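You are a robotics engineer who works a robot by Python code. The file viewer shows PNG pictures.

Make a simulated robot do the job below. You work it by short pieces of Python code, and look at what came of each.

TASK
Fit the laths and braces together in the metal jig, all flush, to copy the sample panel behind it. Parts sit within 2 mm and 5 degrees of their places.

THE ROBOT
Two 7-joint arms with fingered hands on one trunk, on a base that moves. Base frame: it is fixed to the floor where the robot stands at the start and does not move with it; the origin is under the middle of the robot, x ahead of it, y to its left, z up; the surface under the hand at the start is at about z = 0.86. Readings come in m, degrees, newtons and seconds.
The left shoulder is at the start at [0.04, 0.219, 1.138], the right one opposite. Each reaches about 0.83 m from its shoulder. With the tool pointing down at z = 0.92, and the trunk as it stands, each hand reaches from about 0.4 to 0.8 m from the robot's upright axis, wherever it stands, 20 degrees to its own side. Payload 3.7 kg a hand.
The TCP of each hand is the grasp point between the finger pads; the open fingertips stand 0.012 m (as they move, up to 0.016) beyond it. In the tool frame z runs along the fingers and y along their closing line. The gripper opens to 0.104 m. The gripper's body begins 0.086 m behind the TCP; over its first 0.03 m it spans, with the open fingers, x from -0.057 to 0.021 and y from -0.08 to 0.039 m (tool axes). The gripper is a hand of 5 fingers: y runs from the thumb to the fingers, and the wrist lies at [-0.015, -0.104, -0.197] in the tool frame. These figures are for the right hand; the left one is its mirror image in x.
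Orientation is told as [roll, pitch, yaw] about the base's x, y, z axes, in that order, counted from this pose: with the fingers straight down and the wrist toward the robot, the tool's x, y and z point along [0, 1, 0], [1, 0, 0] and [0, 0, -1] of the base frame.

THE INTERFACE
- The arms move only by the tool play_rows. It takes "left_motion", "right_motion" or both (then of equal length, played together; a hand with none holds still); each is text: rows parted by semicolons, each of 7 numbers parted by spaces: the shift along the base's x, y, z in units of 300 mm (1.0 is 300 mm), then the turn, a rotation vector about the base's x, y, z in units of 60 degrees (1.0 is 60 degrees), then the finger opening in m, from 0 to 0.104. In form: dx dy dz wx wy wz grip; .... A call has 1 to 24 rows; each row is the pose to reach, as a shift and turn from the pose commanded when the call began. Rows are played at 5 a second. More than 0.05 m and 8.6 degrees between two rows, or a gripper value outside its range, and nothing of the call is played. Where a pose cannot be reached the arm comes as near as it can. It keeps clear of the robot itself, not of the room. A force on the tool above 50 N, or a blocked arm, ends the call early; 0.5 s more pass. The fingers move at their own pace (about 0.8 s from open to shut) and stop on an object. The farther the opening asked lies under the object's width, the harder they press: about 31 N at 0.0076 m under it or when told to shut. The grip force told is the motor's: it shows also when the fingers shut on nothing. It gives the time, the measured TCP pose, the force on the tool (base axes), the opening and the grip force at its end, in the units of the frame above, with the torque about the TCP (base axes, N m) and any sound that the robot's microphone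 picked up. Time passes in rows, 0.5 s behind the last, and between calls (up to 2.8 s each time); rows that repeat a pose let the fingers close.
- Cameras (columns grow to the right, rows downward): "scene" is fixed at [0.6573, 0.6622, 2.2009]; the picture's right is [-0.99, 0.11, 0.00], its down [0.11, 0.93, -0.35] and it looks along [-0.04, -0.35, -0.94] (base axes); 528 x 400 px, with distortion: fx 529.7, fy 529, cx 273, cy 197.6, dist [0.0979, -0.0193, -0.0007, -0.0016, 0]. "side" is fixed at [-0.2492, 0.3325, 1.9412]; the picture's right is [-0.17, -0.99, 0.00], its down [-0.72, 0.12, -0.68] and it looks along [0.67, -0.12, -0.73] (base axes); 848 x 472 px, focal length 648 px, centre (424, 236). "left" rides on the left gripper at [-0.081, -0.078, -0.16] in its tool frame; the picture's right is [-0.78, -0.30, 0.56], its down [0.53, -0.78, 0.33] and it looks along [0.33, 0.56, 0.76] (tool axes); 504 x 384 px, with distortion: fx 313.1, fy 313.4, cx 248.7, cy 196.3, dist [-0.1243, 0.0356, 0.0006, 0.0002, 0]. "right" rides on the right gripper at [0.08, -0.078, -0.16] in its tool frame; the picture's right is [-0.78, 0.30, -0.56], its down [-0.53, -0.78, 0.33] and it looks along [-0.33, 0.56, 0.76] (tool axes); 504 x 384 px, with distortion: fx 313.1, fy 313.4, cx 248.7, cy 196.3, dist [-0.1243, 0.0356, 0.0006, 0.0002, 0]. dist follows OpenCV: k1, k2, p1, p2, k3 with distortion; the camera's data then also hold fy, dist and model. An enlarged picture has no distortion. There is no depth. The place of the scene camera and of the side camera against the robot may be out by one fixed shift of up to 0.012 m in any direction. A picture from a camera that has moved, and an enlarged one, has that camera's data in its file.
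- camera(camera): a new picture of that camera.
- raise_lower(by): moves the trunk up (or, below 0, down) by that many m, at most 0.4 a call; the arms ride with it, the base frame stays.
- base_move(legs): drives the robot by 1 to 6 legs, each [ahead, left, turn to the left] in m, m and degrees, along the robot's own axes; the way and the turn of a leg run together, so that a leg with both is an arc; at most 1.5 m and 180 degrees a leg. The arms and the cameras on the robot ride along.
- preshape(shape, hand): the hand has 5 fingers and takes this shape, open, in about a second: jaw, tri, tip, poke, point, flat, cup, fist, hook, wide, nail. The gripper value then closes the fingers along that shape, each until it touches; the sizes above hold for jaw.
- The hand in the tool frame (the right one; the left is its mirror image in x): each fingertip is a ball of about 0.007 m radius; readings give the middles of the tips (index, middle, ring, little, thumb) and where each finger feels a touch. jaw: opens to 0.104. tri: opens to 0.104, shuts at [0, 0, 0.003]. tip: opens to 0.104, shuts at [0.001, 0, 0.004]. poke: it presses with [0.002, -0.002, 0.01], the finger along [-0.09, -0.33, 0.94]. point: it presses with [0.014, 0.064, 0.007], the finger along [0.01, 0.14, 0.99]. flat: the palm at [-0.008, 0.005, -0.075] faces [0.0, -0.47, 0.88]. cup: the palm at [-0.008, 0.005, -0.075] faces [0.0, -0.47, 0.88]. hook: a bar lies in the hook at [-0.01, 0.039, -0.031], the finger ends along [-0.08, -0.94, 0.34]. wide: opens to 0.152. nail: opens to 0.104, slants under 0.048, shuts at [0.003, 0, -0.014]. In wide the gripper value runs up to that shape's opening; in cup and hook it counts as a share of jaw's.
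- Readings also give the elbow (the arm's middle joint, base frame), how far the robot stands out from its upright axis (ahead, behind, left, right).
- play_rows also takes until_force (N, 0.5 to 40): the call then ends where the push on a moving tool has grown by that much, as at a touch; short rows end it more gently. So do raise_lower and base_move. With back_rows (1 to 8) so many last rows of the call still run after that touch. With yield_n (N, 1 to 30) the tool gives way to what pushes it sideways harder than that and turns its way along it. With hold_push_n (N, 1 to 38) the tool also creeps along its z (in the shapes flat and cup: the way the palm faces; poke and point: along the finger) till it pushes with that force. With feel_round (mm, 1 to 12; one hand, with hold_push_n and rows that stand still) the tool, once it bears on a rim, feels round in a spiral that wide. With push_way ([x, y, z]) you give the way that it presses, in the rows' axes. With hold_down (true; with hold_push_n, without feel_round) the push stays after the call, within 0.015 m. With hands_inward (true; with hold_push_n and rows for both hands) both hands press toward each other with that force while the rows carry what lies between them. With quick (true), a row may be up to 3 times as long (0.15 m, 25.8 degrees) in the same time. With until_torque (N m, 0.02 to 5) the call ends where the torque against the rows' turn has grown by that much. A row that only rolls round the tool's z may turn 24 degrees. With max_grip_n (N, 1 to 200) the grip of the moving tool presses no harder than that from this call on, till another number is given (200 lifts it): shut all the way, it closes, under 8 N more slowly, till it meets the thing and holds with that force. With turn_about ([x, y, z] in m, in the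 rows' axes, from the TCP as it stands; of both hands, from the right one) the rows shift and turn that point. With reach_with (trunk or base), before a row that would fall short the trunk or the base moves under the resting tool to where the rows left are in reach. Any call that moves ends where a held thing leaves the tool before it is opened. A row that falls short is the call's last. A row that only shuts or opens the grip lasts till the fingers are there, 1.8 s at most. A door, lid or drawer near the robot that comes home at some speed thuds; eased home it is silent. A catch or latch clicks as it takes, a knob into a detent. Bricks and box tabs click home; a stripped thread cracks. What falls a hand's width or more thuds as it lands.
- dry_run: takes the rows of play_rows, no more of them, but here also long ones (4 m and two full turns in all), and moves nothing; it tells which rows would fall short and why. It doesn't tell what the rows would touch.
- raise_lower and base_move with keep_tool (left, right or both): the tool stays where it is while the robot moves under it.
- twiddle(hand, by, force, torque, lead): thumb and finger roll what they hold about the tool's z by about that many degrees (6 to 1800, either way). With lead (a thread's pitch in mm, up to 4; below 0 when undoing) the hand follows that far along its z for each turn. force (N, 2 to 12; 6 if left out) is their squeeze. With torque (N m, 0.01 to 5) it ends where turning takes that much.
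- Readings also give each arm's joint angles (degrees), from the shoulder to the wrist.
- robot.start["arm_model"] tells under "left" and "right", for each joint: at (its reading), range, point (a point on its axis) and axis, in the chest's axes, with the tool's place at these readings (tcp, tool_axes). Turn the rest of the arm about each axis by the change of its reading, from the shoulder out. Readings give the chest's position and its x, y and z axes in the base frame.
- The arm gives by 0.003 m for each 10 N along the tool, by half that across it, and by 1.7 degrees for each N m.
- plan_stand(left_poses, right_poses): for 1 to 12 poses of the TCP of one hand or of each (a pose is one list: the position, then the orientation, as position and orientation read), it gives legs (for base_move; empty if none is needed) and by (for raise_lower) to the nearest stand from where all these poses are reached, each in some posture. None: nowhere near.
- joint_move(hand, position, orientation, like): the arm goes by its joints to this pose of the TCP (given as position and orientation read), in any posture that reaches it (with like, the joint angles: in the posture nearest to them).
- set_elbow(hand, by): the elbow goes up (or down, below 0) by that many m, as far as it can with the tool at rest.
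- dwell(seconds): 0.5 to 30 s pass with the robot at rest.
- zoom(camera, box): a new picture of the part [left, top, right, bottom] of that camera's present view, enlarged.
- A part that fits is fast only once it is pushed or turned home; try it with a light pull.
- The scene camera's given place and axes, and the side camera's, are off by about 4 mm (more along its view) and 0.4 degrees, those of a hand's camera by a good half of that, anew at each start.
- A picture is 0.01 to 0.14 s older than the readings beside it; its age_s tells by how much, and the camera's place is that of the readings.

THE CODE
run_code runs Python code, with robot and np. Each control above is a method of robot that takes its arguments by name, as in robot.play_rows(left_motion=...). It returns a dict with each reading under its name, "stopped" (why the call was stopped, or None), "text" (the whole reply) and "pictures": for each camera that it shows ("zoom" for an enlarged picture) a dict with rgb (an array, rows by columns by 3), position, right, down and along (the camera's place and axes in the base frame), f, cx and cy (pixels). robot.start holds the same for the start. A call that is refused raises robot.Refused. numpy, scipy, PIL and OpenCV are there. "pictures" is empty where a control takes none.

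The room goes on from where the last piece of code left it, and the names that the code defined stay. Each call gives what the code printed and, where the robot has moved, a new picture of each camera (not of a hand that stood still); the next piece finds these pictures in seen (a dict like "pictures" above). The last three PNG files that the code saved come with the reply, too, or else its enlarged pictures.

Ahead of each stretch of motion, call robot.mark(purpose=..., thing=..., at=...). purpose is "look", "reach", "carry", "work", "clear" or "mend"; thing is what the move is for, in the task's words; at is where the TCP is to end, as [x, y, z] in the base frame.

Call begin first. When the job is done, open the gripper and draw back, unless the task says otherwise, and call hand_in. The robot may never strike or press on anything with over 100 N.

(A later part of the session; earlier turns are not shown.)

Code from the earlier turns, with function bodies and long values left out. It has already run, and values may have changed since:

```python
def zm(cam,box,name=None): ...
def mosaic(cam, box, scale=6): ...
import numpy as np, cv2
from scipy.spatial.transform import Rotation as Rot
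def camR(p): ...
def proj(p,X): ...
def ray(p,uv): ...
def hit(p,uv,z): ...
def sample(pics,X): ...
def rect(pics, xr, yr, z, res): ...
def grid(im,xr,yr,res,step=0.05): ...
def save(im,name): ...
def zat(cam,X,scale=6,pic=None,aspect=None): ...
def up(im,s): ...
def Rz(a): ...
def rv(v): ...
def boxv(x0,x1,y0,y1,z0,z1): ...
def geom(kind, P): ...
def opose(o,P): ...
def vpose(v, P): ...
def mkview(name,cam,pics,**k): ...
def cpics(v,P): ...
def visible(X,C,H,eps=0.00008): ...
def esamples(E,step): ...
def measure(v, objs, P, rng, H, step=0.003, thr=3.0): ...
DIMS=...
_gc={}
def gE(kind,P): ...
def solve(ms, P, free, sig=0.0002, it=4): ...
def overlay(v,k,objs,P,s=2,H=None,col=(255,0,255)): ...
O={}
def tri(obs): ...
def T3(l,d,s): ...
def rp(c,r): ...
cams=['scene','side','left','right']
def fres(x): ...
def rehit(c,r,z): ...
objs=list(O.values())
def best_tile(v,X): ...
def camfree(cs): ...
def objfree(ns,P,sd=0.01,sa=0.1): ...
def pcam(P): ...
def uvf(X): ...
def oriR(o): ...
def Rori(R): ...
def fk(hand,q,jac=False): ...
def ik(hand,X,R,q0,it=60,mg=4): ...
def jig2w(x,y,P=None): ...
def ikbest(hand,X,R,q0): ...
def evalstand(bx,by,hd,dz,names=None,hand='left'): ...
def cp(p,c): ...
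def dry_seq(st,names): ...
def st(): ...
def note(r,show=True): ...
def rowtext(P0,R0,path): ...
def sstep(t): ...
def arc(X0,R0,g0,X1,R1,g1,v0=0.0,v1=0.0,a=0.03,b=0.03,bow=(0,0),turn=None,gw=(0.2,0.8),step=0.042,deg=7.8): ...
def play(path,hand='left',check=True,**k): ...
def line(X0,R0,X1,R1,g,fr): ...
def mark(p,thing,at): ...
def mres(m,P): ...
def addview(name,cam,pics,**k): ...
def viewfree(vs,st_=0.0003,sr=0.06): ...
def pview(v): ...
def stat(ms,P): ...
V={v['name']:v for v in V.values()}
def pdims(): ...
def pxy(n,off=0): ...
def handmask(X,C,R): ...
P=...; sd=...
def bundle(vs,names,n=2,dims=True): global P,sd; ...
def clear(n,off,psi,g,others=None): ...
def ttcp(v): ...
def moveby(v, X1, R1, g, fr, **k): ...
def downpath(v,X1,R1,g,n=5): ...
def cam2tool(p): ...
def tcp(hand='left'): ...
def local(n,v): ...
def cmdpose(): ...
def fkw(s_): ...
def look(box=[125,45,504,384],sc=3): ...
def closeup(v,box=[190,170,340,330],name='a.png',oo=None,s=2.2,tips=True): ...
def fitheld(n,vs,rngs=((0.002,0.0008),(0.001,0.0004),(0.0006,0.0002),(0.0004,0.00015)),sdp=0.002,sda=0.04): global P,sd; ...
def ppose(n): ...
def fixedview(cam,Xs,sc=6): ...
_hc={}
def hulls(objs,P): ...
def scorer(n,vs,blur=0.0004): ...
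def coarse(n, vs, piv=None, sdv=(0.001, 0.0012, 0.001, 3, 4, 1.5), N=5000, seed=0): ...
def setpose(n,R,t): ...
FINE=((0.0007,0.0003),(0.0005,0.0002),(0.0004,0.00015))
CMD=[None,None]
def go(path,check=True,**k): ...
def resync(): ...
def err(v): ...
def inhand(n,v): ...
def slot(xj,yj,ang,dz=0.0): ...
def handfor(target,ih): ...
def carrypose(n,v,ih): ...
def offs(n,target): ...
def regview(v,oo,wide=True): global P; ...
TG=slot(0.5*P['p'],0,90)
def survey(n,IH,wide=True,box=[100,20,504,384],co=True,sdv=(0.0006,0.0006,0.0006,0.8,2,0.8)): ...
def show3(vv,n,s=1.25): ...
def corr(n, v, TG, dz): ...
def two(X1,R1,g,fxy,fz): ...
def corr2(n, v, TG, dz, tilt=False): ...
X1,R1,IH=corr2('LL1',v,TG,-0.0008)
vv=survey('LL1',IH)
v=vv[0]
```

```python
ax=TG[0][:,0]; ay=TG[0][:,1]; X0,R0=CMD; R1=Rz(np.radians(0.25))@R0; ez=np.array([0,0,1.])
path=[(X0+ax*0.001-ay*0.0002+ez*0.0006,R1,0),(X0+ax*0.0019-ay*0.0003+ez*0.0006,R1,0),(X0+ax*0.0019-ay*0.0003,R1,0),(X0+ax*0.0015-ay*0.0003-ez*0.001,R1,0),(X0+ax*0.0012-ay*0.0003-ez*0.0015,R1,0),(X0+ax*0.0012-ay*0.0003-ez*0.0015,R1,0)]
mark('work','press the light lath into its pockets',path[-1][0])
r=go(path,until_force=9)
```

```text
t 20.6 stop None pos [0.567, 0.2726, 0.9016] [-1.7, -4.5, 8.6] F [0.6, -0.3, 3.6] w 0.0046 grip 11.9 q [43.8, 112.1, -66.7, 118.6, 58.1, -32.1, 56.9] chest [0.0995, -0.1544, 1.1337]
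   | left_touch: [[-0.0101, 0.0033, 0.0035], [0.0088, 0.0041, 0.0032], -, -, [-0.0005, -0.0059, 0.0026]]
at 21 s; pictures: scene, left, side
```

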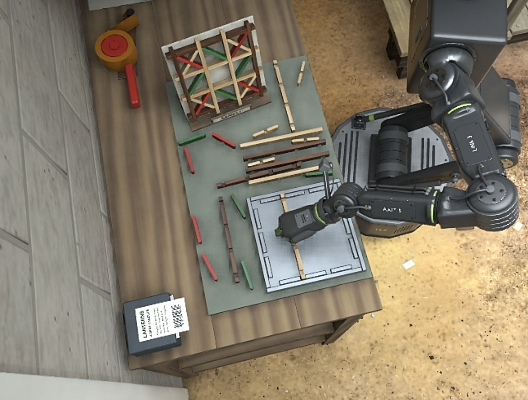

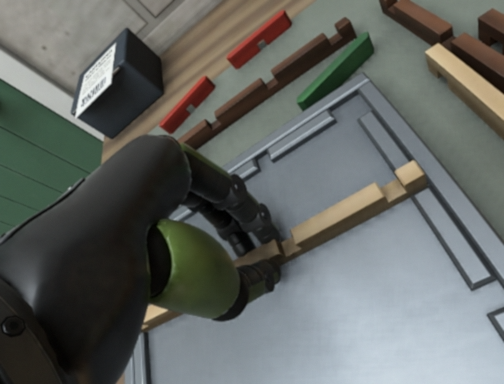

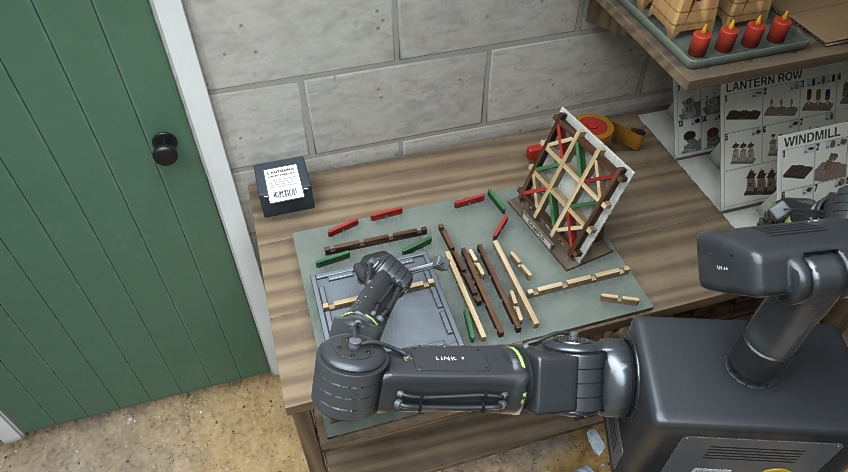

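```python
src=open('lib2.py').read()
g0=src[src.index('def geom'):src.index('def opose')]
g1=g0.replace("E.append([[a+c/2,-w/2,h-c/3],[a+c/2,w/2,h-c/3]]);E.append([[b-c/2,-w/2,h-c/3],[b-c/2,w/2,h-c/3]])",
 "E.append([[a+c,-w/2,h],[a+c,w/2,h]]);E.append([[b-c,-w/2,h],[b-c,w/2,h]]);E.append([[a,-w/2,h-c],[a,w/2,h-c]]);E.append([[b,-w/2,h-c],[b,w/2,h-c]])")
assert g1!=g0; exec(g1); _gc.clear(); _hc.clear()
keep=opose(O['LL1'],P); O['LL1']['injig']=False; setpose('LL1',Rz(np.radians(100.45)),np.array([0.76767,0.16445,P['z0']]))
for k in('z','rx','ry'): P['LL1.'+k]=0.
P['c']=0.001
def bundle(vs,names,n=2,dims=True,rng=0.0004):
    global P,sd
    oo=[O[k] for k in names]
    for i in range(n):
        H=hulls(oo,P)
        ms=[m for v in vs for m in measure(v,oo,P,rng,H)]
        fr={**camfree(cams),**viewfree(vs,0.0008,0.08),**objfree(names,P),'z0':(P['z0'],0.02)}
        if dims: fr.update({d:(P[d],0.002) for d in DIMS['lu']+DIMS['bu']+DIMS['jig']}); fr['p']=(0.066,0.00002)
        P,sd=solve(ms,P,fr,0.00015,it=5)
    print(stat(ms,P)); return ms
j0=np.array([P['jig.x'],P['jig.y'],P['z0']])
old=[V[k] for k in('scene0','side0','left0','right0','right1','left1','left2','left3','left4')]
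ms=bundle(old,list(O),3); pdims(); pcam(P); [pview(x) for x in old]
dj=np.array([P['jig.x'],P['jig.y'],P['z0']])-j0; print(dj*1000,np.degrees(P['jig.a']))
O['LL1']['injig']=True; setpose('LL1',keep[0],keep[1]+dj); TG=slot(0.5*P['p'],0,90)
vv=survey('LL1',IH); v=vv[0]; offs('LL1',TG); closeup(v,[370,135,460,205],tips=False); show3(vv,'LL1')
```

```text
(18669, 0.063)
{'L': 231.87, 'w': 9.94, 'h': 17.43, 'p': 66.0, 'nw': 10.7, 'c': 0.89, 'nd': 9.1, 'bL': 77.73, 'bw': 7.84, 'bh': 17.34, 'bnw': 8.84, 'bnd': 9.01, 'bt': 3.79, 'ji': 116.58, 'jo': 127.84, 'jh': 5.91, 'jc': 1.42, 'ki': 104.55, 'kl': 55.01, 'kc': 1.98, 'kh': 5.93, 'jt': 12.18, 'z0': 873.59}
scene [-0.35  0.41  2.43] [-0.094 -0.038  0.058]
side [-3.96 -0.82 -5.81] [-0.009 -0.121 -0.2  ]
left [-1.57 -0.04  2.16] [ 0.035 -0.246 -0.122]
right [ 0.83  0.21 -0.43] [ 0.095 -0.122 -0.05 ]
left0 [ 0.74 -0.17 -0.61] [-0.049 -0.064 -0.056]
right0 [0.04 0.82 0.57] [-0.007  0.004  0.008]
right1 [-0.09 -0.99 -0.36] [-0.    -0.003 -0.026]
left1 [ 0.68 -0.85  0.1 ] [ 0.031  0.093 -0.037]
left2 [-0.    0.19  0.12] [-0.01  -0.001  0.043]
left3 [-0.08  0.35 -0.3 ] [ 0.009 -0.011  0.019]
left4 [-1.27  0.63  0.46] [0.008 0.023 0.005]
[-0.2047 -0.4726  0.2179] 6.601336405073046
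reg (984, 0.061) left20 [-0.55  0.02  1.24] [-0.088  0.056 -0.031]
true-cmd mm [1.15 0.58 2.5 ] deg [ 0.18 -0.2   0.27]
fit LL1 [('left', 187, 0.045), ('scene', 219, 0.048), ('side', 263, 0.059)] sd [0.07 0.03 0.06] [0.02 0.26 0.04]
pred [565.8  288.    -0.82  96.86  -0.21   1.5 ] fit [565.05 286.86  -0.2   96.57  -1.93   0.05] in hand (array([12.59, -2.18, -1.71]), array([ 2.01, -1.56,  2.64]))
LL1 ends (along,across,up) mm [ 0.4  -0.51 -0.09] [ 0.4  -0.63 -0.31] roll,pitch,yaw [-1.93  0.05 -0.03]
at 21 s; pictures: a.png, b.png, c.png
```

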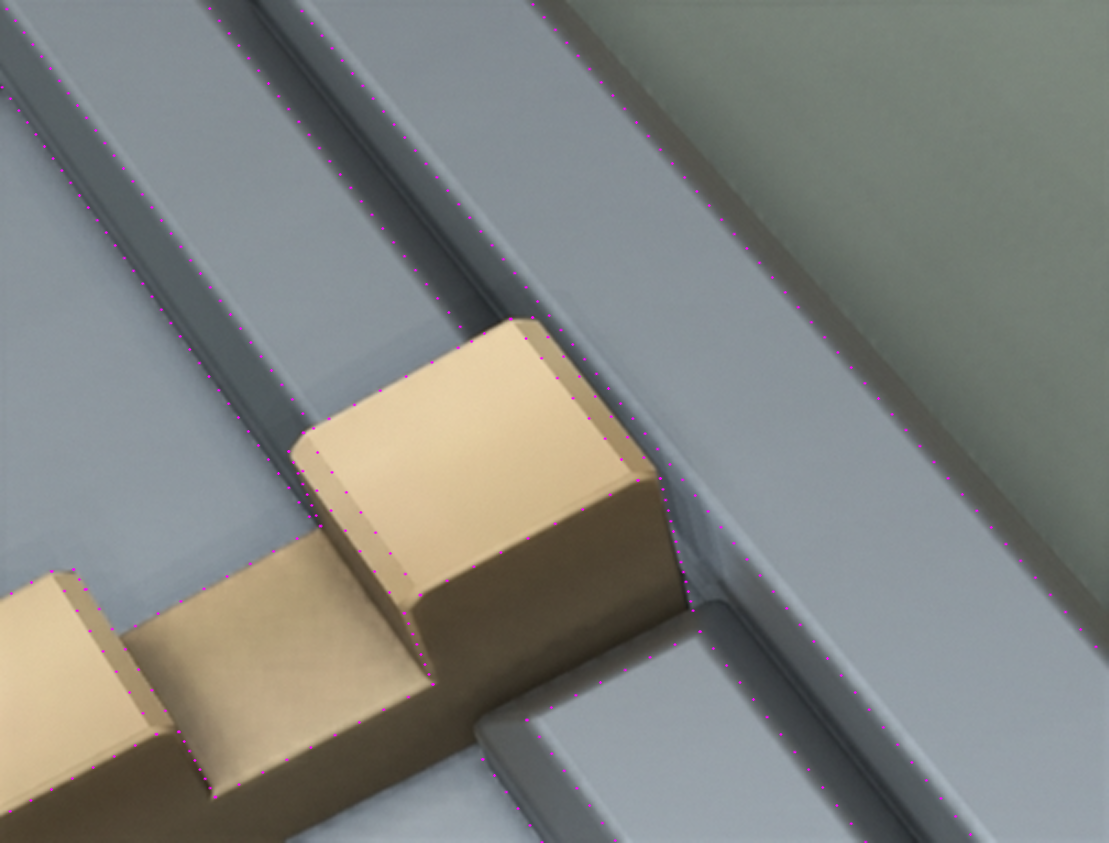

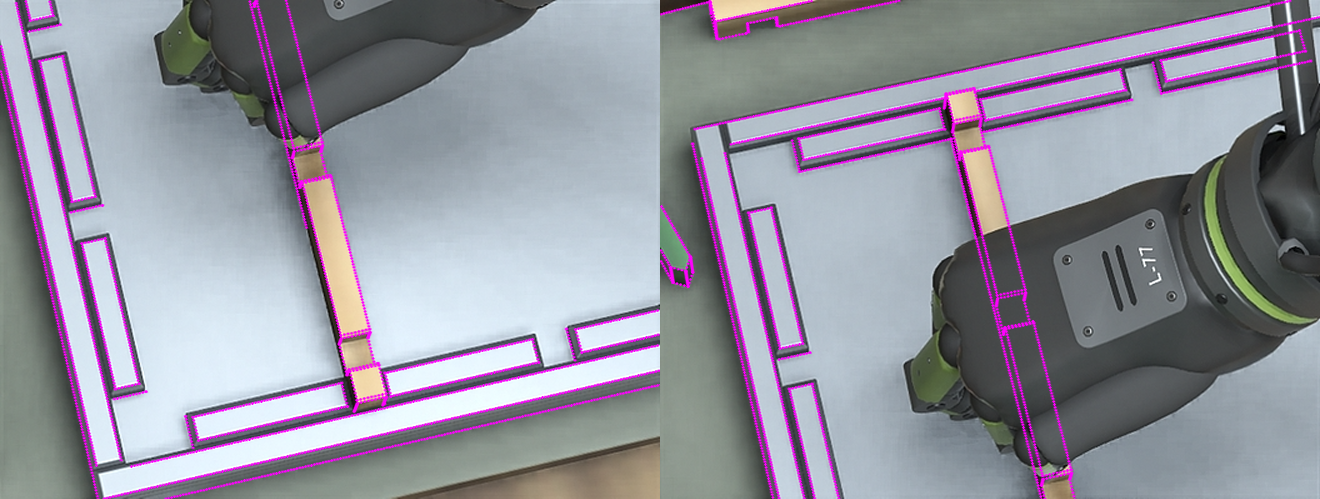

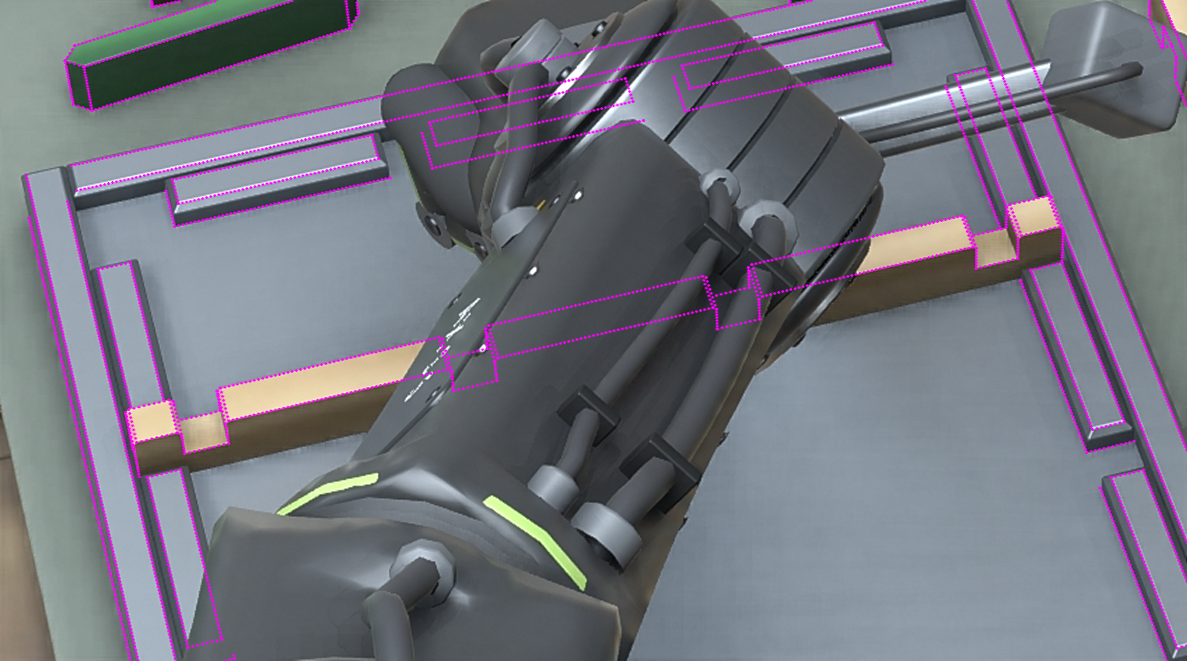

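```python
BIAS=np.array([0.0006,0.0008,0.0007]); YG=-0.0012; YAWG=1.5
def gpose(n,off,psi,ztop=0.0):
    # hand pose that has the part's top middle (shifted by off along it) at tool (0,YG,ztop); psi: rough hand yaw wanted
    a=np.degrees(P[n+'.a'])-90; a=a+180*round((psi-a)/180); R=oriR([0,0,a+YAWG])
    return np.array([*pxy(n,off),P['z0']+P['h']])-R@[0,YG,ztop],R
def release_and_reach(prev,n,off,psi,thing,g=0.019,go_=None,bow=(0,0),a=0.02,b=0.035,turn=None,hov=0.017,open_=0.019):
    X0,R0=CMD; X1,R1=gpose(n,off,psi); print(clear(n,off,Rori(R1)[2],g))
    X1=X1-BIAS; Xu=X0+[0,0,0.017]
    mark('clear',prev,Xu)
    go([(X0+[0,0,0.0005],R0,open_),(X0+[0,0,0.001],R0,open_)],check=False)
    mark('reach',thing,X1)
    path=arc(*CMD,open_,X1+[0,0,hov],R1,g,v0=0.016,a=a,b=b,v1=0.003,bow=bow,turn=turn); path.append(path[-1])
    return go(path)
r=release_and_reach('light lath, seated in the jig','LD1',0,6,'dark lath (notches up) behind the jig')
```

```text
[('index', 44.9, 'R2'), ('middle', 46.4, 'R1'), ('thumb', 38.3, 'jig')]
t 22.1 stop None pos [0.5667, 0.2744, 0.8991] [-1.7, -4.4, 8.7] F [-0.3, -0.2, 0.4] w 0.0186 grip 0.2 q [43.8, 112.1, -66.9, 118.7, 58.0, -32.1, 57.1] chest [0.0998, -0.154, 1.1337]
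t 24.6 stop None pos [0.7251, 0.2738, 0.9079] [0.3, -0.1, 7.8] F [-0.1, -1.2, -0.7] w 0.0186 grip 0.1 q [47.0, 75.7, -41.4, 82.3, 63.6, -61.1, 26.1] chest [0.1023, -0.1545, 1.1343]
at 25 s; pictures: scene, left, side
```

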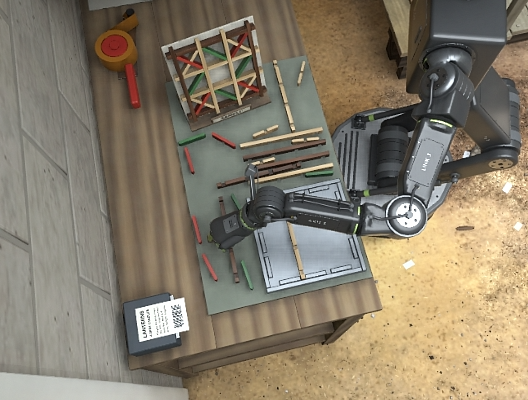

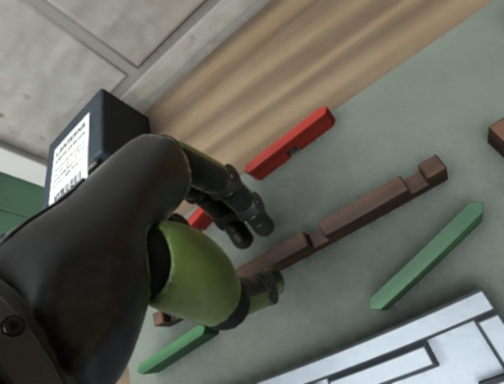

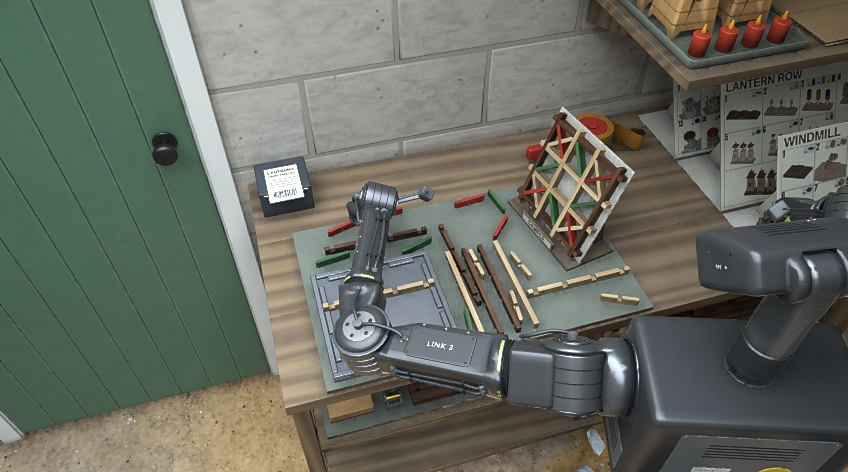

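```python
def check_placed(n,TG,extra=[]):
    if O[n]['kind'][0]=='l': Xs=[[*pxy(n,0.06),0.895],[*pxy(n,-0.06),0.895]]
    else: Xs=[[*pxy(n),0.895]]
    vs=fixedview('scene',Xs); vd=fixedview('side',Xs if len(Xs)>1 and abs(np.cos(P[n+'.a']))>0.7 else [[*pxy(n),0.895]])
    fitheld(n,[vs,vd]+extra,((0.001,0.0004),)+FINE,sdp=0.001,sda=0.02); offs(n,TG); return vs,vd
def pregrasp(n,off,psi,ztop=0.0):
    v=look([100,20,504,384]); regview(v,objs); err(v); print('part in tool',local(n,v))
    Xg,Rg=gpose(n,off,psi,ztop); Xt,Rt=ttcp(v)
    return v,CMD[0]+(Xg-Xt),Rg@Rt.T@CMD[1]
TGS={'LL1':TG}
check_placed('LL1',TG)
v,X1,R1=pregrasp('LD1',0,6,0.0003); print((X1-CMD[0])*1000)
r=go(two(X1,R1,0.019,[0.7,1,1,1,1],[0.15,0.55,0.9,1,1]),check=False)
```

```text
fit LL1 [('scene', 231, 0.067), ('side', 268, 0.033)] sd [0.11 0.04 0.07] [0.04 0.35 0.06]
LL1 ends (along,across,up) mm [ 0.44 -0.52 -0.23] [ 0.44 -0.62 -0.42] roll,pitch,yaw [-0.11  0.05 -0.03]
reg (560, 0.07) left25 [-1.25  0.87  0.35] [-0.014 -0.056  0.003]
true-cmd mm [-0.68  0.99 -0.02] deg [ 0.3  -0.23  0.32]
part in tool (array([-0.43, -0.03, 16.28]), array([1.82, 0.27, 0.27]))
[  1.2842  -0.1901 -15.9822]
t 25.7 stop None pos [0.7285, 0.2724, 0.8916] [-0.1, -0.1, 7.5] F [0.6, -0.1, 0.2] w 0.0186 grip 0.1 q [45.6, 74.9, -41.8, 81.1, 63.6, -58.9, 25.8] chest [0.1023, -0.1545, 1.1343]
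at 26 s; pictures: scene, left, side, 332_zoom.png, 333_zoom.png, 334_zoom.png
```

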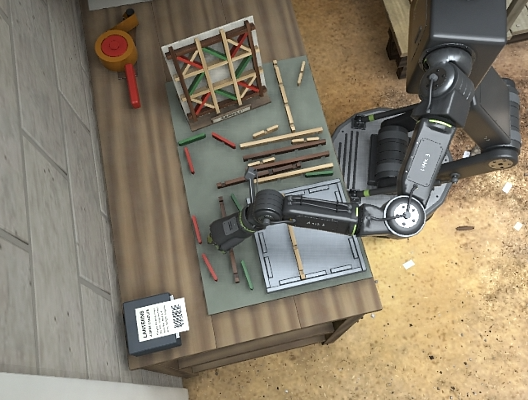

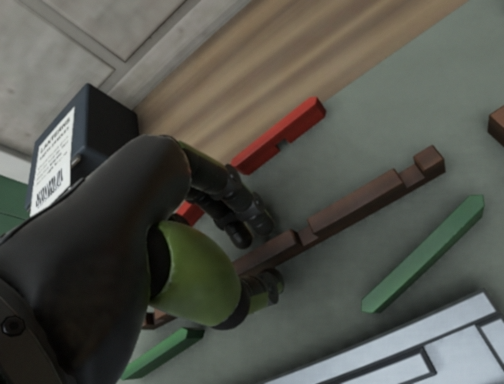

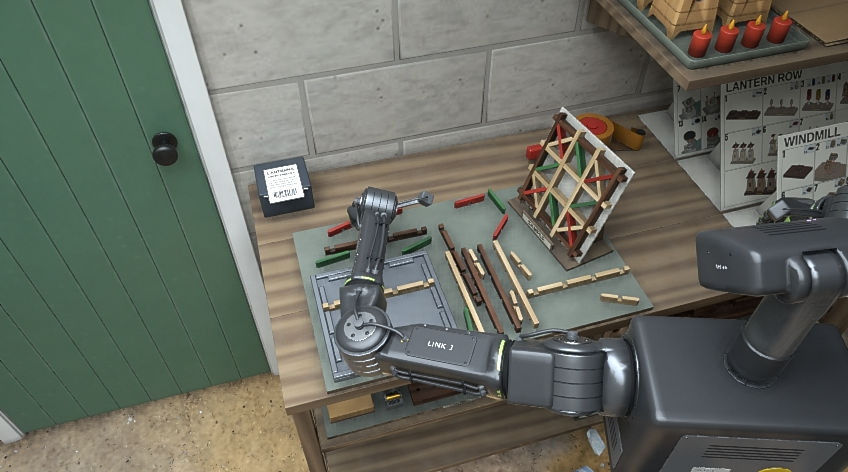

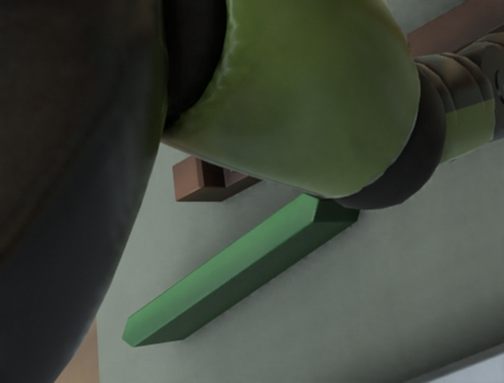

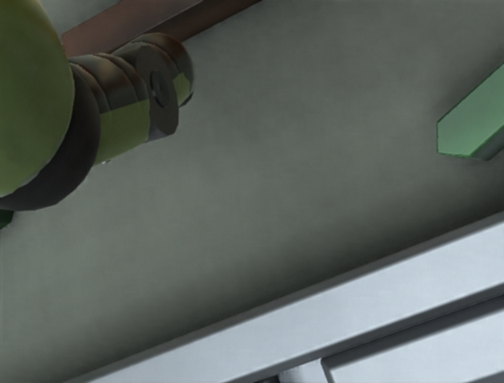

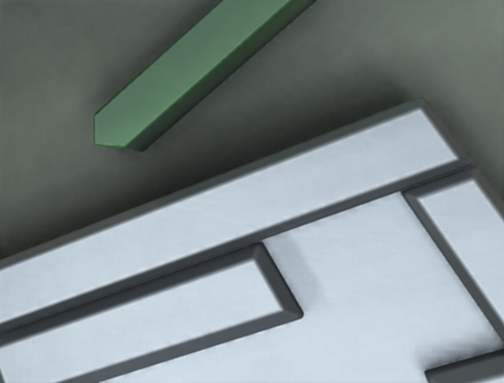

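```python
v,X1,R1=pregrasp('LD1',0,6,0.0003); print((X1-CMD[0])*1000)
closeup(v)
```

```text
reg (536, 0.067) left26 [-1.4   1.43 -0.73] [-0.049 -0.027  0.03 ]
true-cmd mm [0.04 0.09 0.11] deg [ 0.17 -0.37  0.35]
part in tool (array([ 0.99, -1.8 ,  0.42]), array([ 1.52, -0.14,  0.12]))
[-0.7219  0.9035 -0.1248]
at 26 s; pictures: a.png
```

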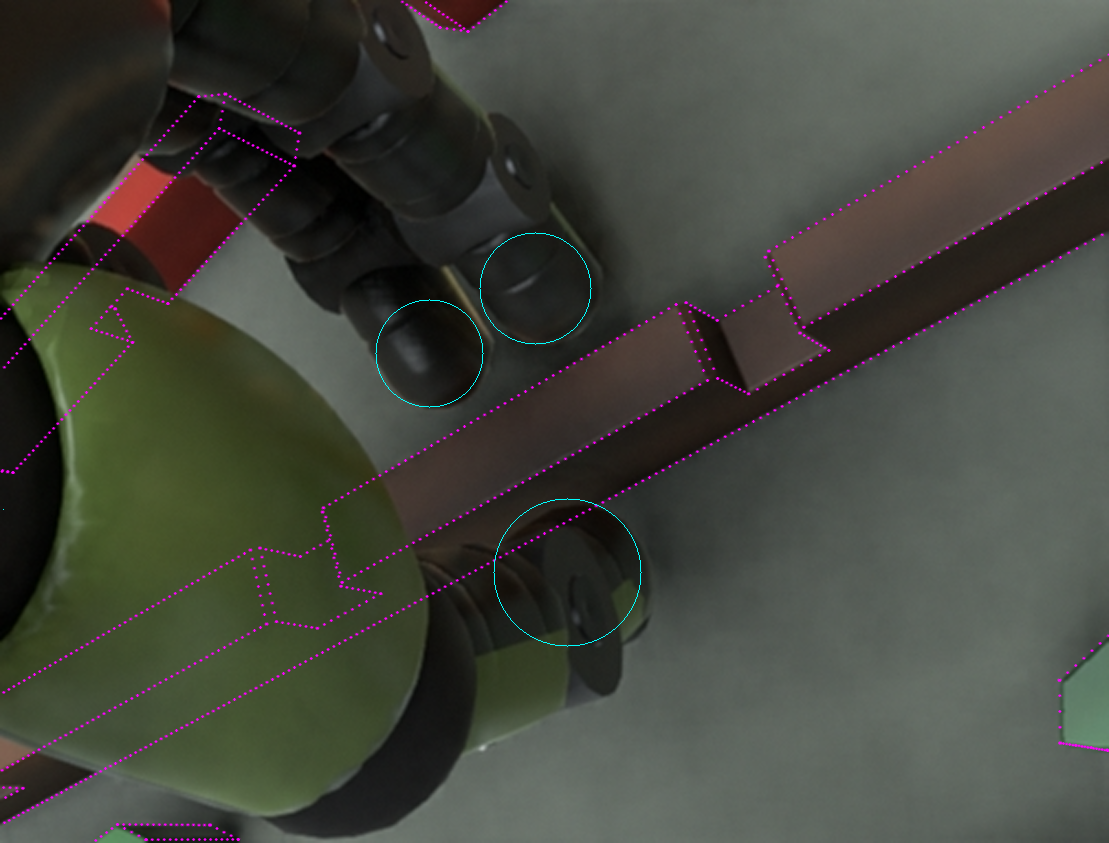

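```python
ZF=-0.0003
def slot(xj,yj,ang,dz=0.0):
    return Rz(P['jig.a']+np.radians(ang)),np.array([*jig2w(xj,yj),P['z0']+P['jt']+ZF+dz])
def tiny(): save(np.zeros((8,8,3),np.uint8),'t.png')
def pathclear(path,n=None,IH=None,skip=()):
    # least height of the held part's underside and of the fingertips over the other things, row by row
    out=[]; prev=(CMD[0],CMD[1])
    for X,R,g in path:
        best=(9,'')
        for f in(0.25,0.5,0.75,1):
            Xm=prev[0]+(X-prev[0])*f; Rm=rv(Rot.from_matrix(R@prev[1].T).as_rotvec()*f)@prev[1]
            hg=max(g,0.006)/2
            pts=[Xm+Rm@np.array(q) for q in([-.0085,hg+.007,.0115],[.0085,hg+.007,.0115],[0,-hg-.0085,.012])]; mg=[0.007]*3
            if n:
                L=(P['L'] if O[n]['kind'][0]=='l' else P['bL'])/2
                for s in np.linspace(-L,L,25): pts.append(Xm+Rm@(IH[1]+IH[0]@[s,0,0])); mg.append(0.007)
            pts=np.array(pts); mg=np.array(mg)
            for m,o in O.items():
                if m==n or m in skip: continue
                Ro,to=opose(o,P); l=(pts-to)@Ro; k=o['kind']
                hl,hw,top=(P['jo'],P['jo'],P['jh']) if k=='jig' else (P['L']/2,P['w']/2,P['h']) if k[0]=='l' else (P['bL']/2,P['bw']/2,P['h'])
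                ins=(np.abs(l[:,0])<hl+mg)&(np.abs(l[:,1])<hw+mg)
                if ins.any(): best=min(best,((l[ins,2]-top).min(),m))
        out.append('%s%d'%(best[1]+':',round(min(best[0],0.099)*1000))); prev=(X,R)
    print('clear',' '.join(out))
def tilt(TG,deg,s=1):
    # lower the end s of the part by turning it about its middle
    return TG[0]@rv([0,np.radians(deg)*s,0]),TG[1]
def guessIH(n,v,roll=4.0,pitch=-1.0,yaw=1.5,y=-0.0018):
    Rl,tl=inhand(n,v); top=tl+Rl@[0,0,P['h']]; piv=np.array([0,y,0.0035]); sg=np.sign(Rl[0,0])
    al=top[0]; R=Rz(np.radians(yaw))@rv([0,-np.radians(pitch),0])@rv([np.radians(roll),0,0])@np.array([[sg,0,0],[0,-sg,0],[0,0,-1.]])
    return R,piv+R@np.array([al*sg,0,-(P['h']-(0.0035-top[2]))])
IH=guessIH('LD1',v); carrypose('LD1',v,IH); print(local('LD1',v))
TG=slot(-1.5*P['p'],0,90); TGS['LD1']=TG; Tt=tilt(TG,1.4)
X1,R1=handfor((Tt[0],Tt[1]+[0,0,0.0135]-0.0012*TG[0][:,0]),IH); X1=X1-BIAS; print(X1,Rori(R1))
path=arc(*CMD,0,X1,R1,0,v0=0.02,a=0.03,b=0.035,v1=0.004); path.append(path[-1]); pathclear(path,'LD1',IH)
print(robot.dry_run(left_motion=rowtext(*CMD,path))['text'][:300]); tiny()
```

```text
(array([ 0.93, -1.56,  0.41]), array([ 1.5 , -1.  ,  3.97]))
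[0.4345 0.269  0.9162] [-2.5073 -3.9345  8.2014]
clear :99 G1:13 G2:13 G2:22 jig:27 LL1:19 LL1:27 jig:26 jig:21 jig:12 jig:4 jig:4
every row is in reach
left fingertips at the last pose, as now bent (base frame): [[0.453, 0.262, 0.914], [0.45, 0.279, 0.913], [0.42, 0.294, 0.97], [0.417, 0.305, 0.976], [0.417, 0.266, 0.912]]
at 26 s; pictures: scene, side, t.png
```

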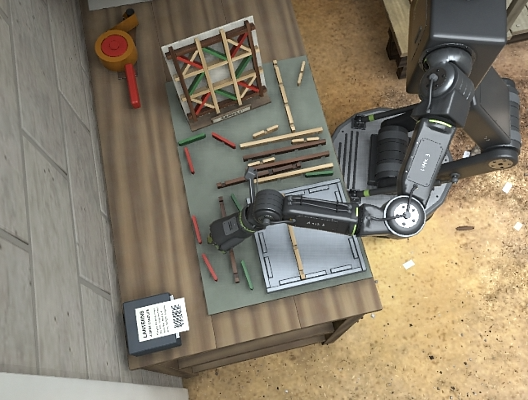

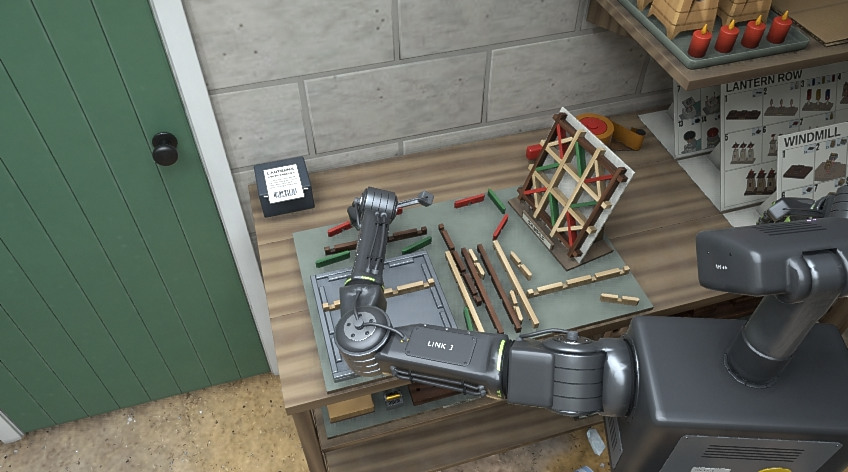

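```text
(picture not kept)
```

```python
def grip(thing):
    mark('reach',thing+': grip it',CMD[0]); r=go([(CMD[0],CMD[1],0.0)],check=False,max_grip_n=12)
    return r['left_width']>0.0015
if grip('dark lath'):
    mark('carry','dark lath to the near outer place in the jig',X1-[0,0,0.0135]); r=go(path,check=False); print(r['left_elbow'])
```

```text
t 27.2 stop None pos [0.7285, 0.2724, 0.8916] [-0.1, -0.1, 7.5] F [0.3, 0.6, -0.5] w 0.0047 grip 11.9 q [45.6, 74.9, -41.8, 81.1, 63.6, -59.0, 25.9] chest [0.1024, -0.1545, 1.1342]
   | left_mean force: [-0.17, 0.1, 0.25]
   | left_touch: [[-0.0094, 0.0045, 0.0034], [0.0092, 0.0041, 0.0033], -, -, [-0.0003, -0.0066, 0.0023]]
   | right_mean force: [-0.02, 0.08, -0.02]
t 30.8 stop None pos [0.4344, 0.2704, 0.9164] [-2.5, -4.1, 8.5] F [-0.3, -0.1, -0.9] w 0.0033 grip 11.9 q [54.7, 136.3, -85.7, 137.1, 56.9, -22.1, 52.4] chest [0.0987, -0.1545, 1.1346]
   | left_touch: [[-0.0086, 0.0044, 0.0034], [0.0083, 0.0048, 0.0045], -, -, [-0.0011, -0.0062, 0.0025]]
[0.0693, 0.3184, 1.2607]
at 31 s; pictures: scene, left, side
```

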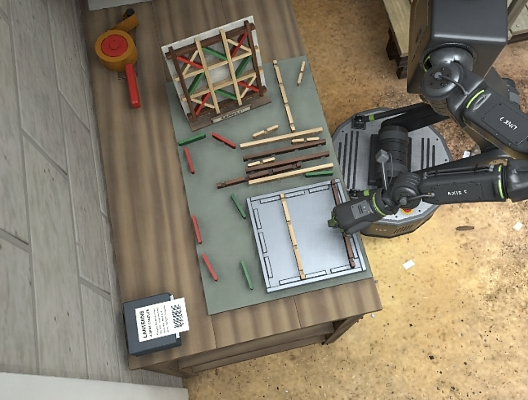

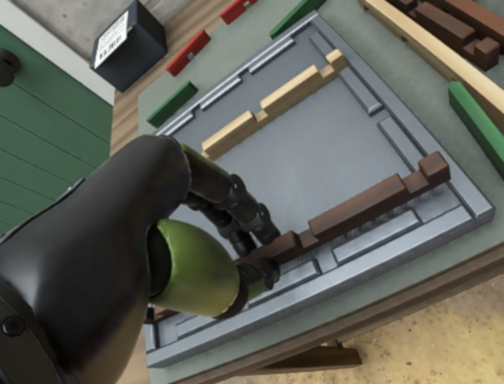

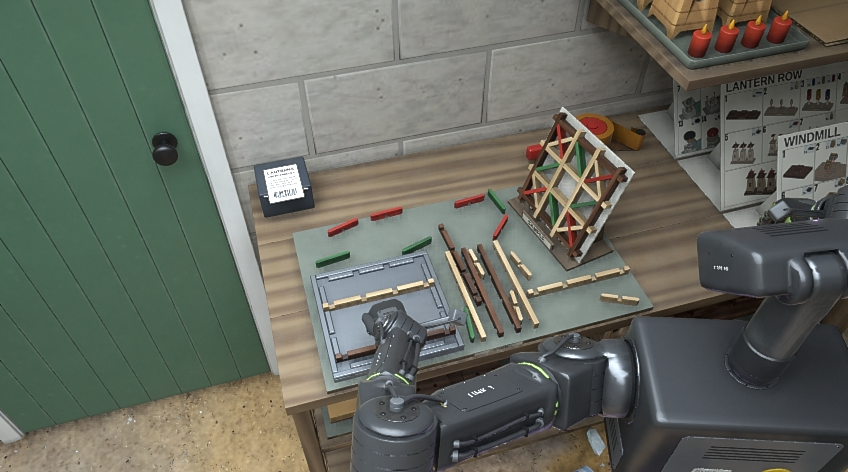

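```python
vv=survey('LD1',IH,sdv=(0.0006,0.0008,0.0006,1.5,3,1.2)); v=vv[0]; offs('LD1',TG); closeup(v,[250,100,490,280]); show3(vv,'LD1')
```

```text
reg (1281, 0.06) left27 [-0.91  1.69 -0.25] [ 0.091 -0.014  0.038]
true-cmd mm [ 1.49  1.48 -0.09] deg [-0.15 -0.17  0.26]
fit LD1 [('left', 216, 0.081), ('scene', 278, 0.078), ('side', 314, 0.047)] sd [0.05 0.03 0.05] [0.02 0.18 0.04]
pred [434.48 270.66  12.4   96.86  -0.16   1.57] fit [434.67 270.24  12.81  94.41  -2.47   2.93] in hand (array([ 0.93, -2.06, -0.  ]), array([3.9 , 0.55, 1.83]))
LD1 ends (along,across,up) mm [-0.89  3.41 19.04] [-1.37 -5.71  7.18] roll,pitch,yaw [-2.41  2.98 -2.19]
at 31 s; pictures: a.png, b.png, c.png
```

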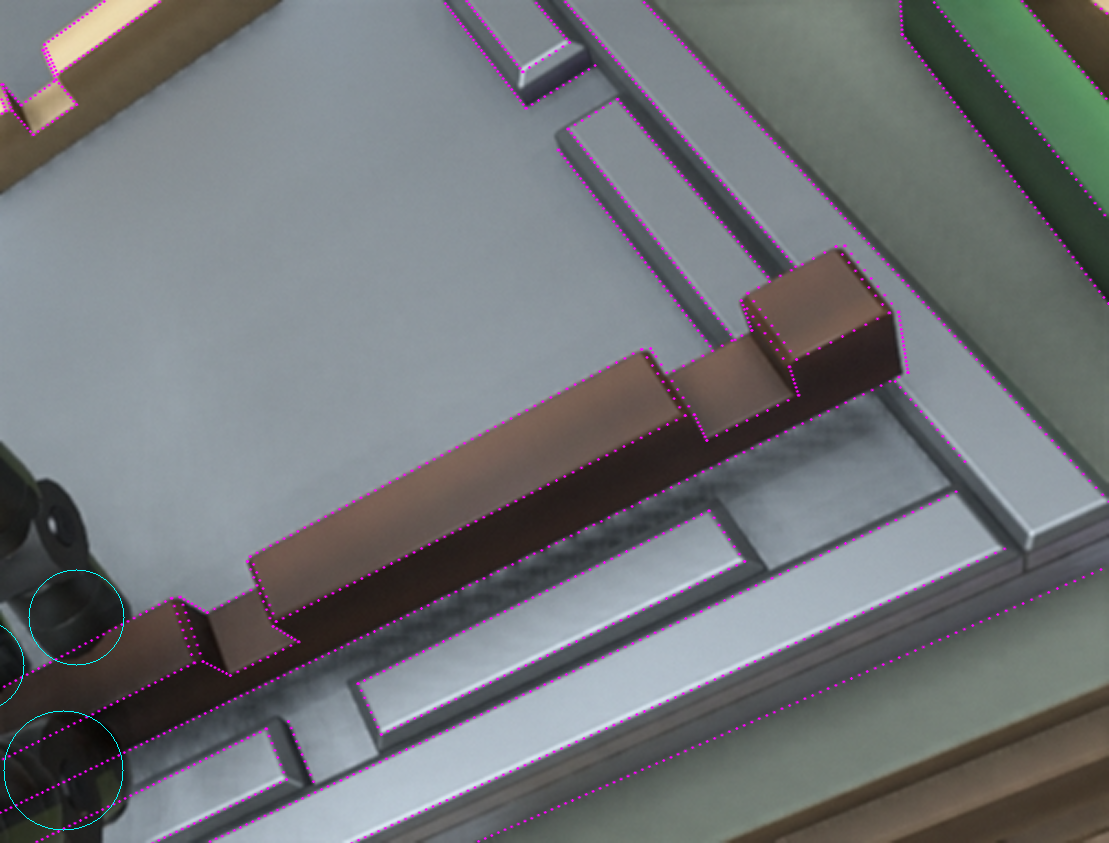

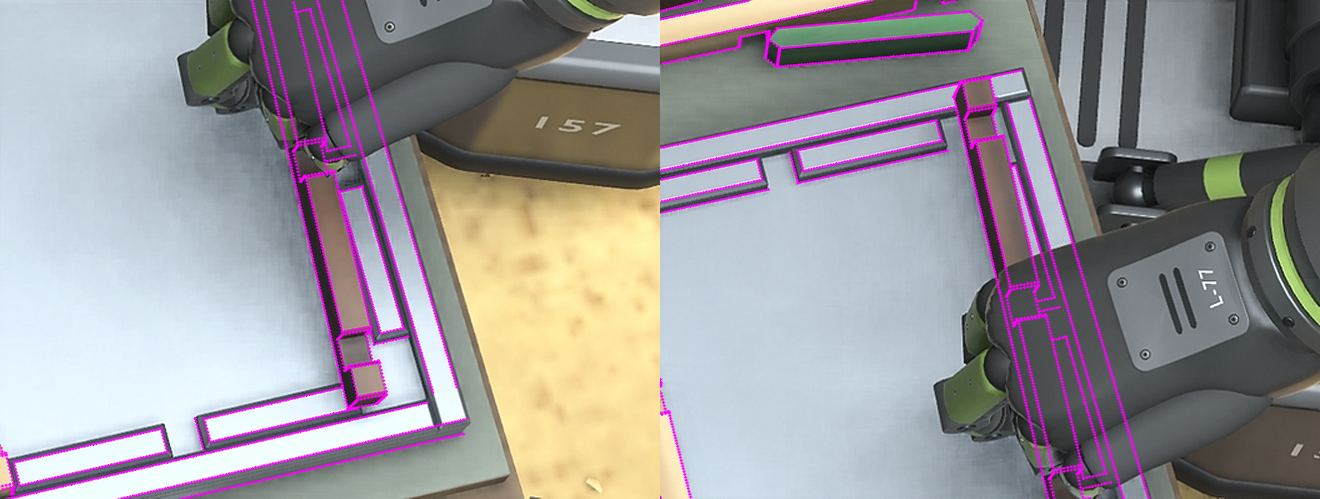

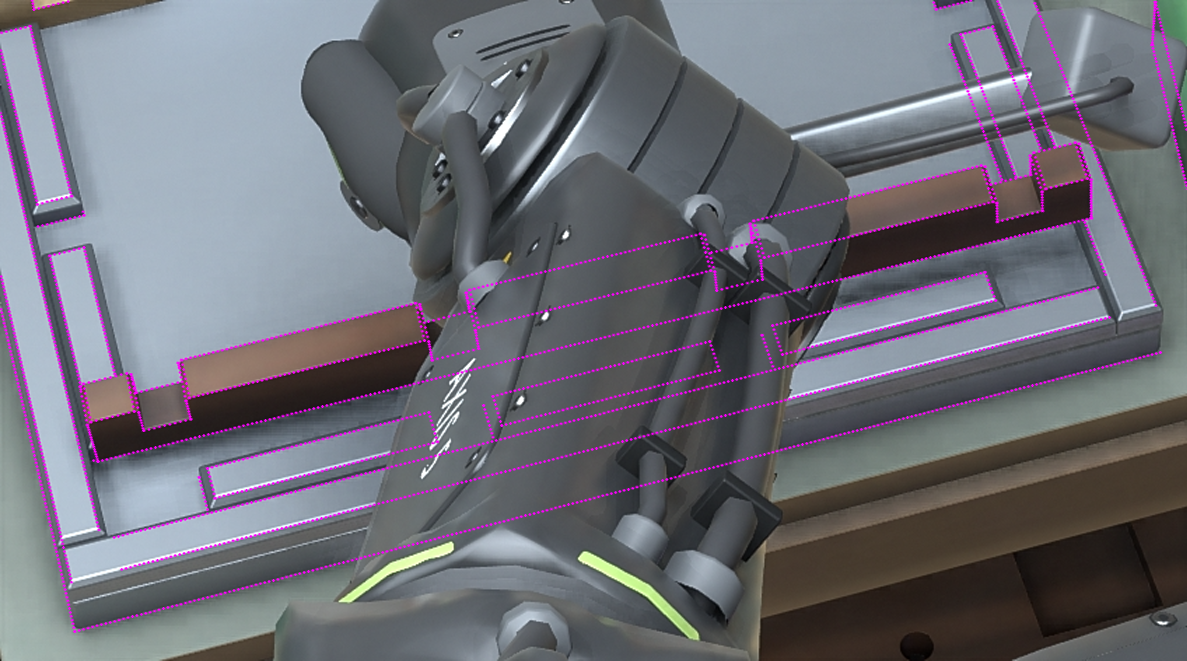

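```python
s=src[src.index('def measure'):src.index('DIMS=')]
s=s.replace("def measure(v,objs,P,rng,H,step=0.003,thr=3.0):","def measure(v,objs,P,rng,H,step=0.003,thr=3.0,nocham=False):")
s=s.replace("        X=(E[ei,0]*(1-tt[:,None])","""        if nocham and o['kind'][0]=='l':
            zt=P['h'] if o['kind']=='lu' else 0; bad=(np.abs(E[:,1,1]-E[:,0,1])>0.005)&(np.abs(E[:,0,2]-zt)<0.002); kp=~bad[ei]; ei,tt=ei[kp],tt[kp]
        X=(E[ei,0]*(1-tt[:,None])""")
exec(s)
def fitheld(n,vs,rngs=None,sdp=0.002,sda=0.04):
    global P,sd
    for k in('z','rx','ry'): P.setdefault(n+'.'+k,0.)
    pri={n+'.'+k:(P[n+'.'+k],sdp if k in'xyz' else sda) for k in('x','y','z','a','rx','ry')}
    for rng,sig,nc in [(0.0012,0.0005,1),(0.001,0.0004,1),(0.0007,0.0003,1),(0.0005,0.0002,1),(0.0004,0.00015,0)]:
        H=hulls(list(O.values()),P); ms=[m for v in vs for m in measure(v,[O[n]],P,rng,H,step=0.0015,nocham=nc)]
        P,sd=solve(ms,P,pri,sig)
    print('fit',n,[(m['v']['cam'],)+stat([m],P) for m in ms],'sd',np.round([sd[n+'.'+k]*1000 for k in'xyz'],2),np.round([sd[n+'.'+k]*57.3 for k in('a','rx','ry')],2))
fitheld('LD1',list(vv)); offs('LD1',TG); closeup(v,[385,130,475,200],tips=False)
X1,R1,IH=corr('LD1',v,(Tt[0],Tt[1]-0.0012*TG[0][:,0]),0.0103); print((X1-CMD[0])*1000,Rori(R1))
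r=go(two(X1,R1,0,[0.4,0.85,1,1],[0.15,0.55,1,1]),check=False)
```

```text
fit LD1 [('left', 289, 0.086), ('scene', 367, 0.075), ('side', 417, 0.047)] sd [0.04 0.03 0.04] [0.02 0.16 0.03]
LD1 ends (along,across,up) mm [-0.89  3.41 19.03] [-1.37 -5.7   7.18] roll,pitch,yaw [-2.39  2.98 -2.19]
[-0.3414 -0.5304 -2.8852] [-0.8194 -1.5942 10.2838]
t 31.6 stop None pos [0.4347, 0.2686, 0.9115] [-0.7, -1.8, 10.6] F [-0.3, 0.1, 0.3] w 0.004 grip 12.3 q [55.4, 134.6, -84.2, 138.3, 55.0, -28.9, 56.1] chest [0.0987, -0.1544, 1.1346]
   | left_touch: [[-0.0093, 0.0037, 0.0039], [0.0087, 0.005, 0.003], -, -, [-0.0005, -0.0058, 0.0033]]
at 32 s; pictures: scene, left, side, a.png
```

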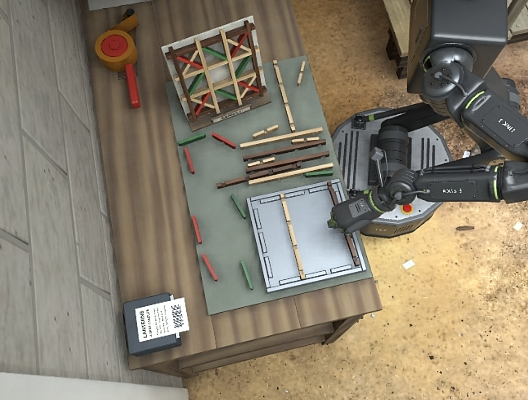

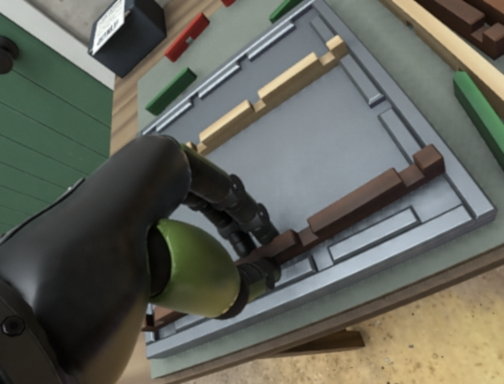

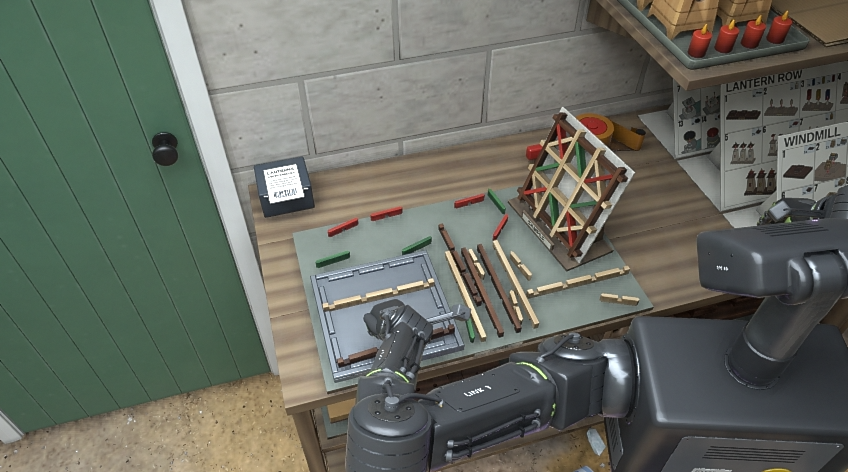

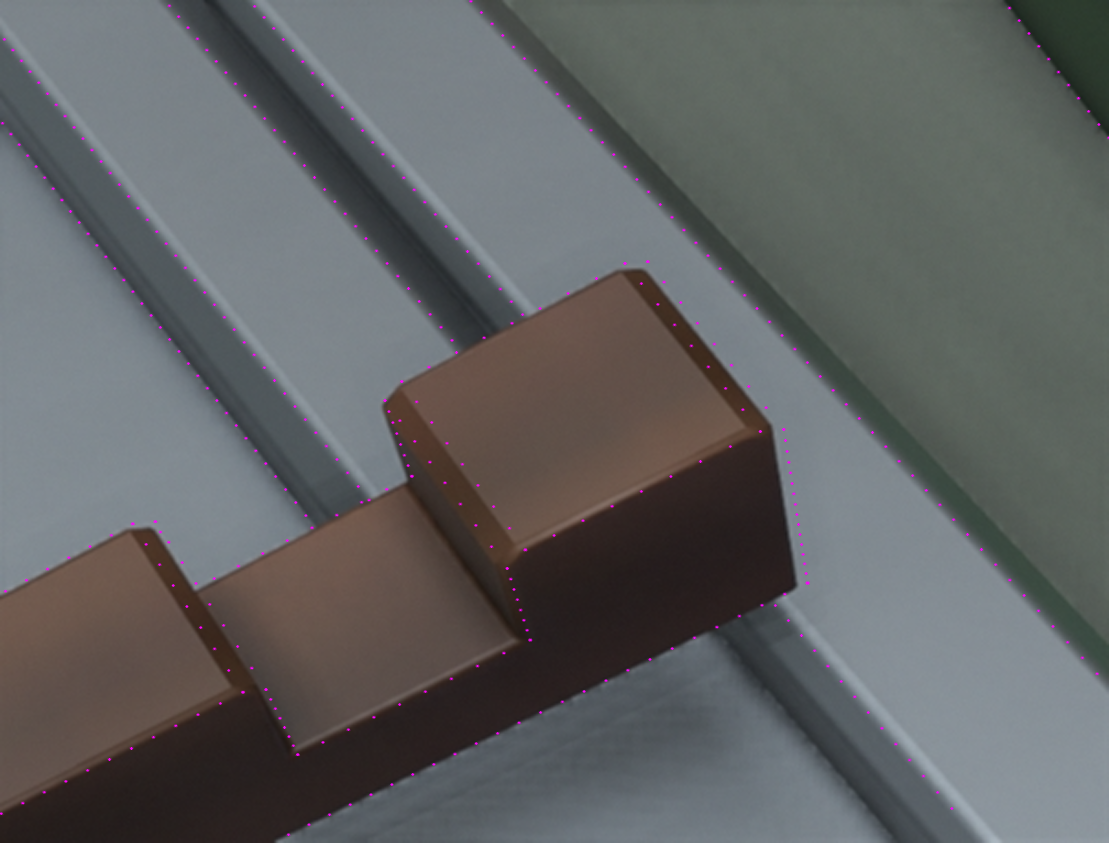

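```python
vv=survey('LD1',IH); v=vv[0]; offs('LD1',TG); closeup(v,[385,130,475,200],tips=False)
```

```text
reg (1167, 0.063) left30 [-0.95  0.37  0.25] [-0.005  0.013  0.018]
true-cmd mm [ 0.84  0.85 -1.05] deg [ 0.17 -0.26  0.28]
fit LD1 [('left', 323, 0.045), ('scene', 365, 0.081), ('side', 415, 0.053)] sd [0.04 0.03 0.04] [0.01 0.16 0.03]
pred [432.9  269.49   9.04  96.62  -0.11   1.11] fit [432.82 269.67   8.89  99.53   0.14   0.57] in hand (array([ 0.96, -2.05,  0.15]), array([ 1.01, -0.09,  2.03]))
LD1 ends (along,across,up) mm [-1.32 -5.18 10.35] [-1.64  6.68  8.03] roll,pitch,yaw [0.12 0.58 2.93]
at 32 s; pictures: a.png
```

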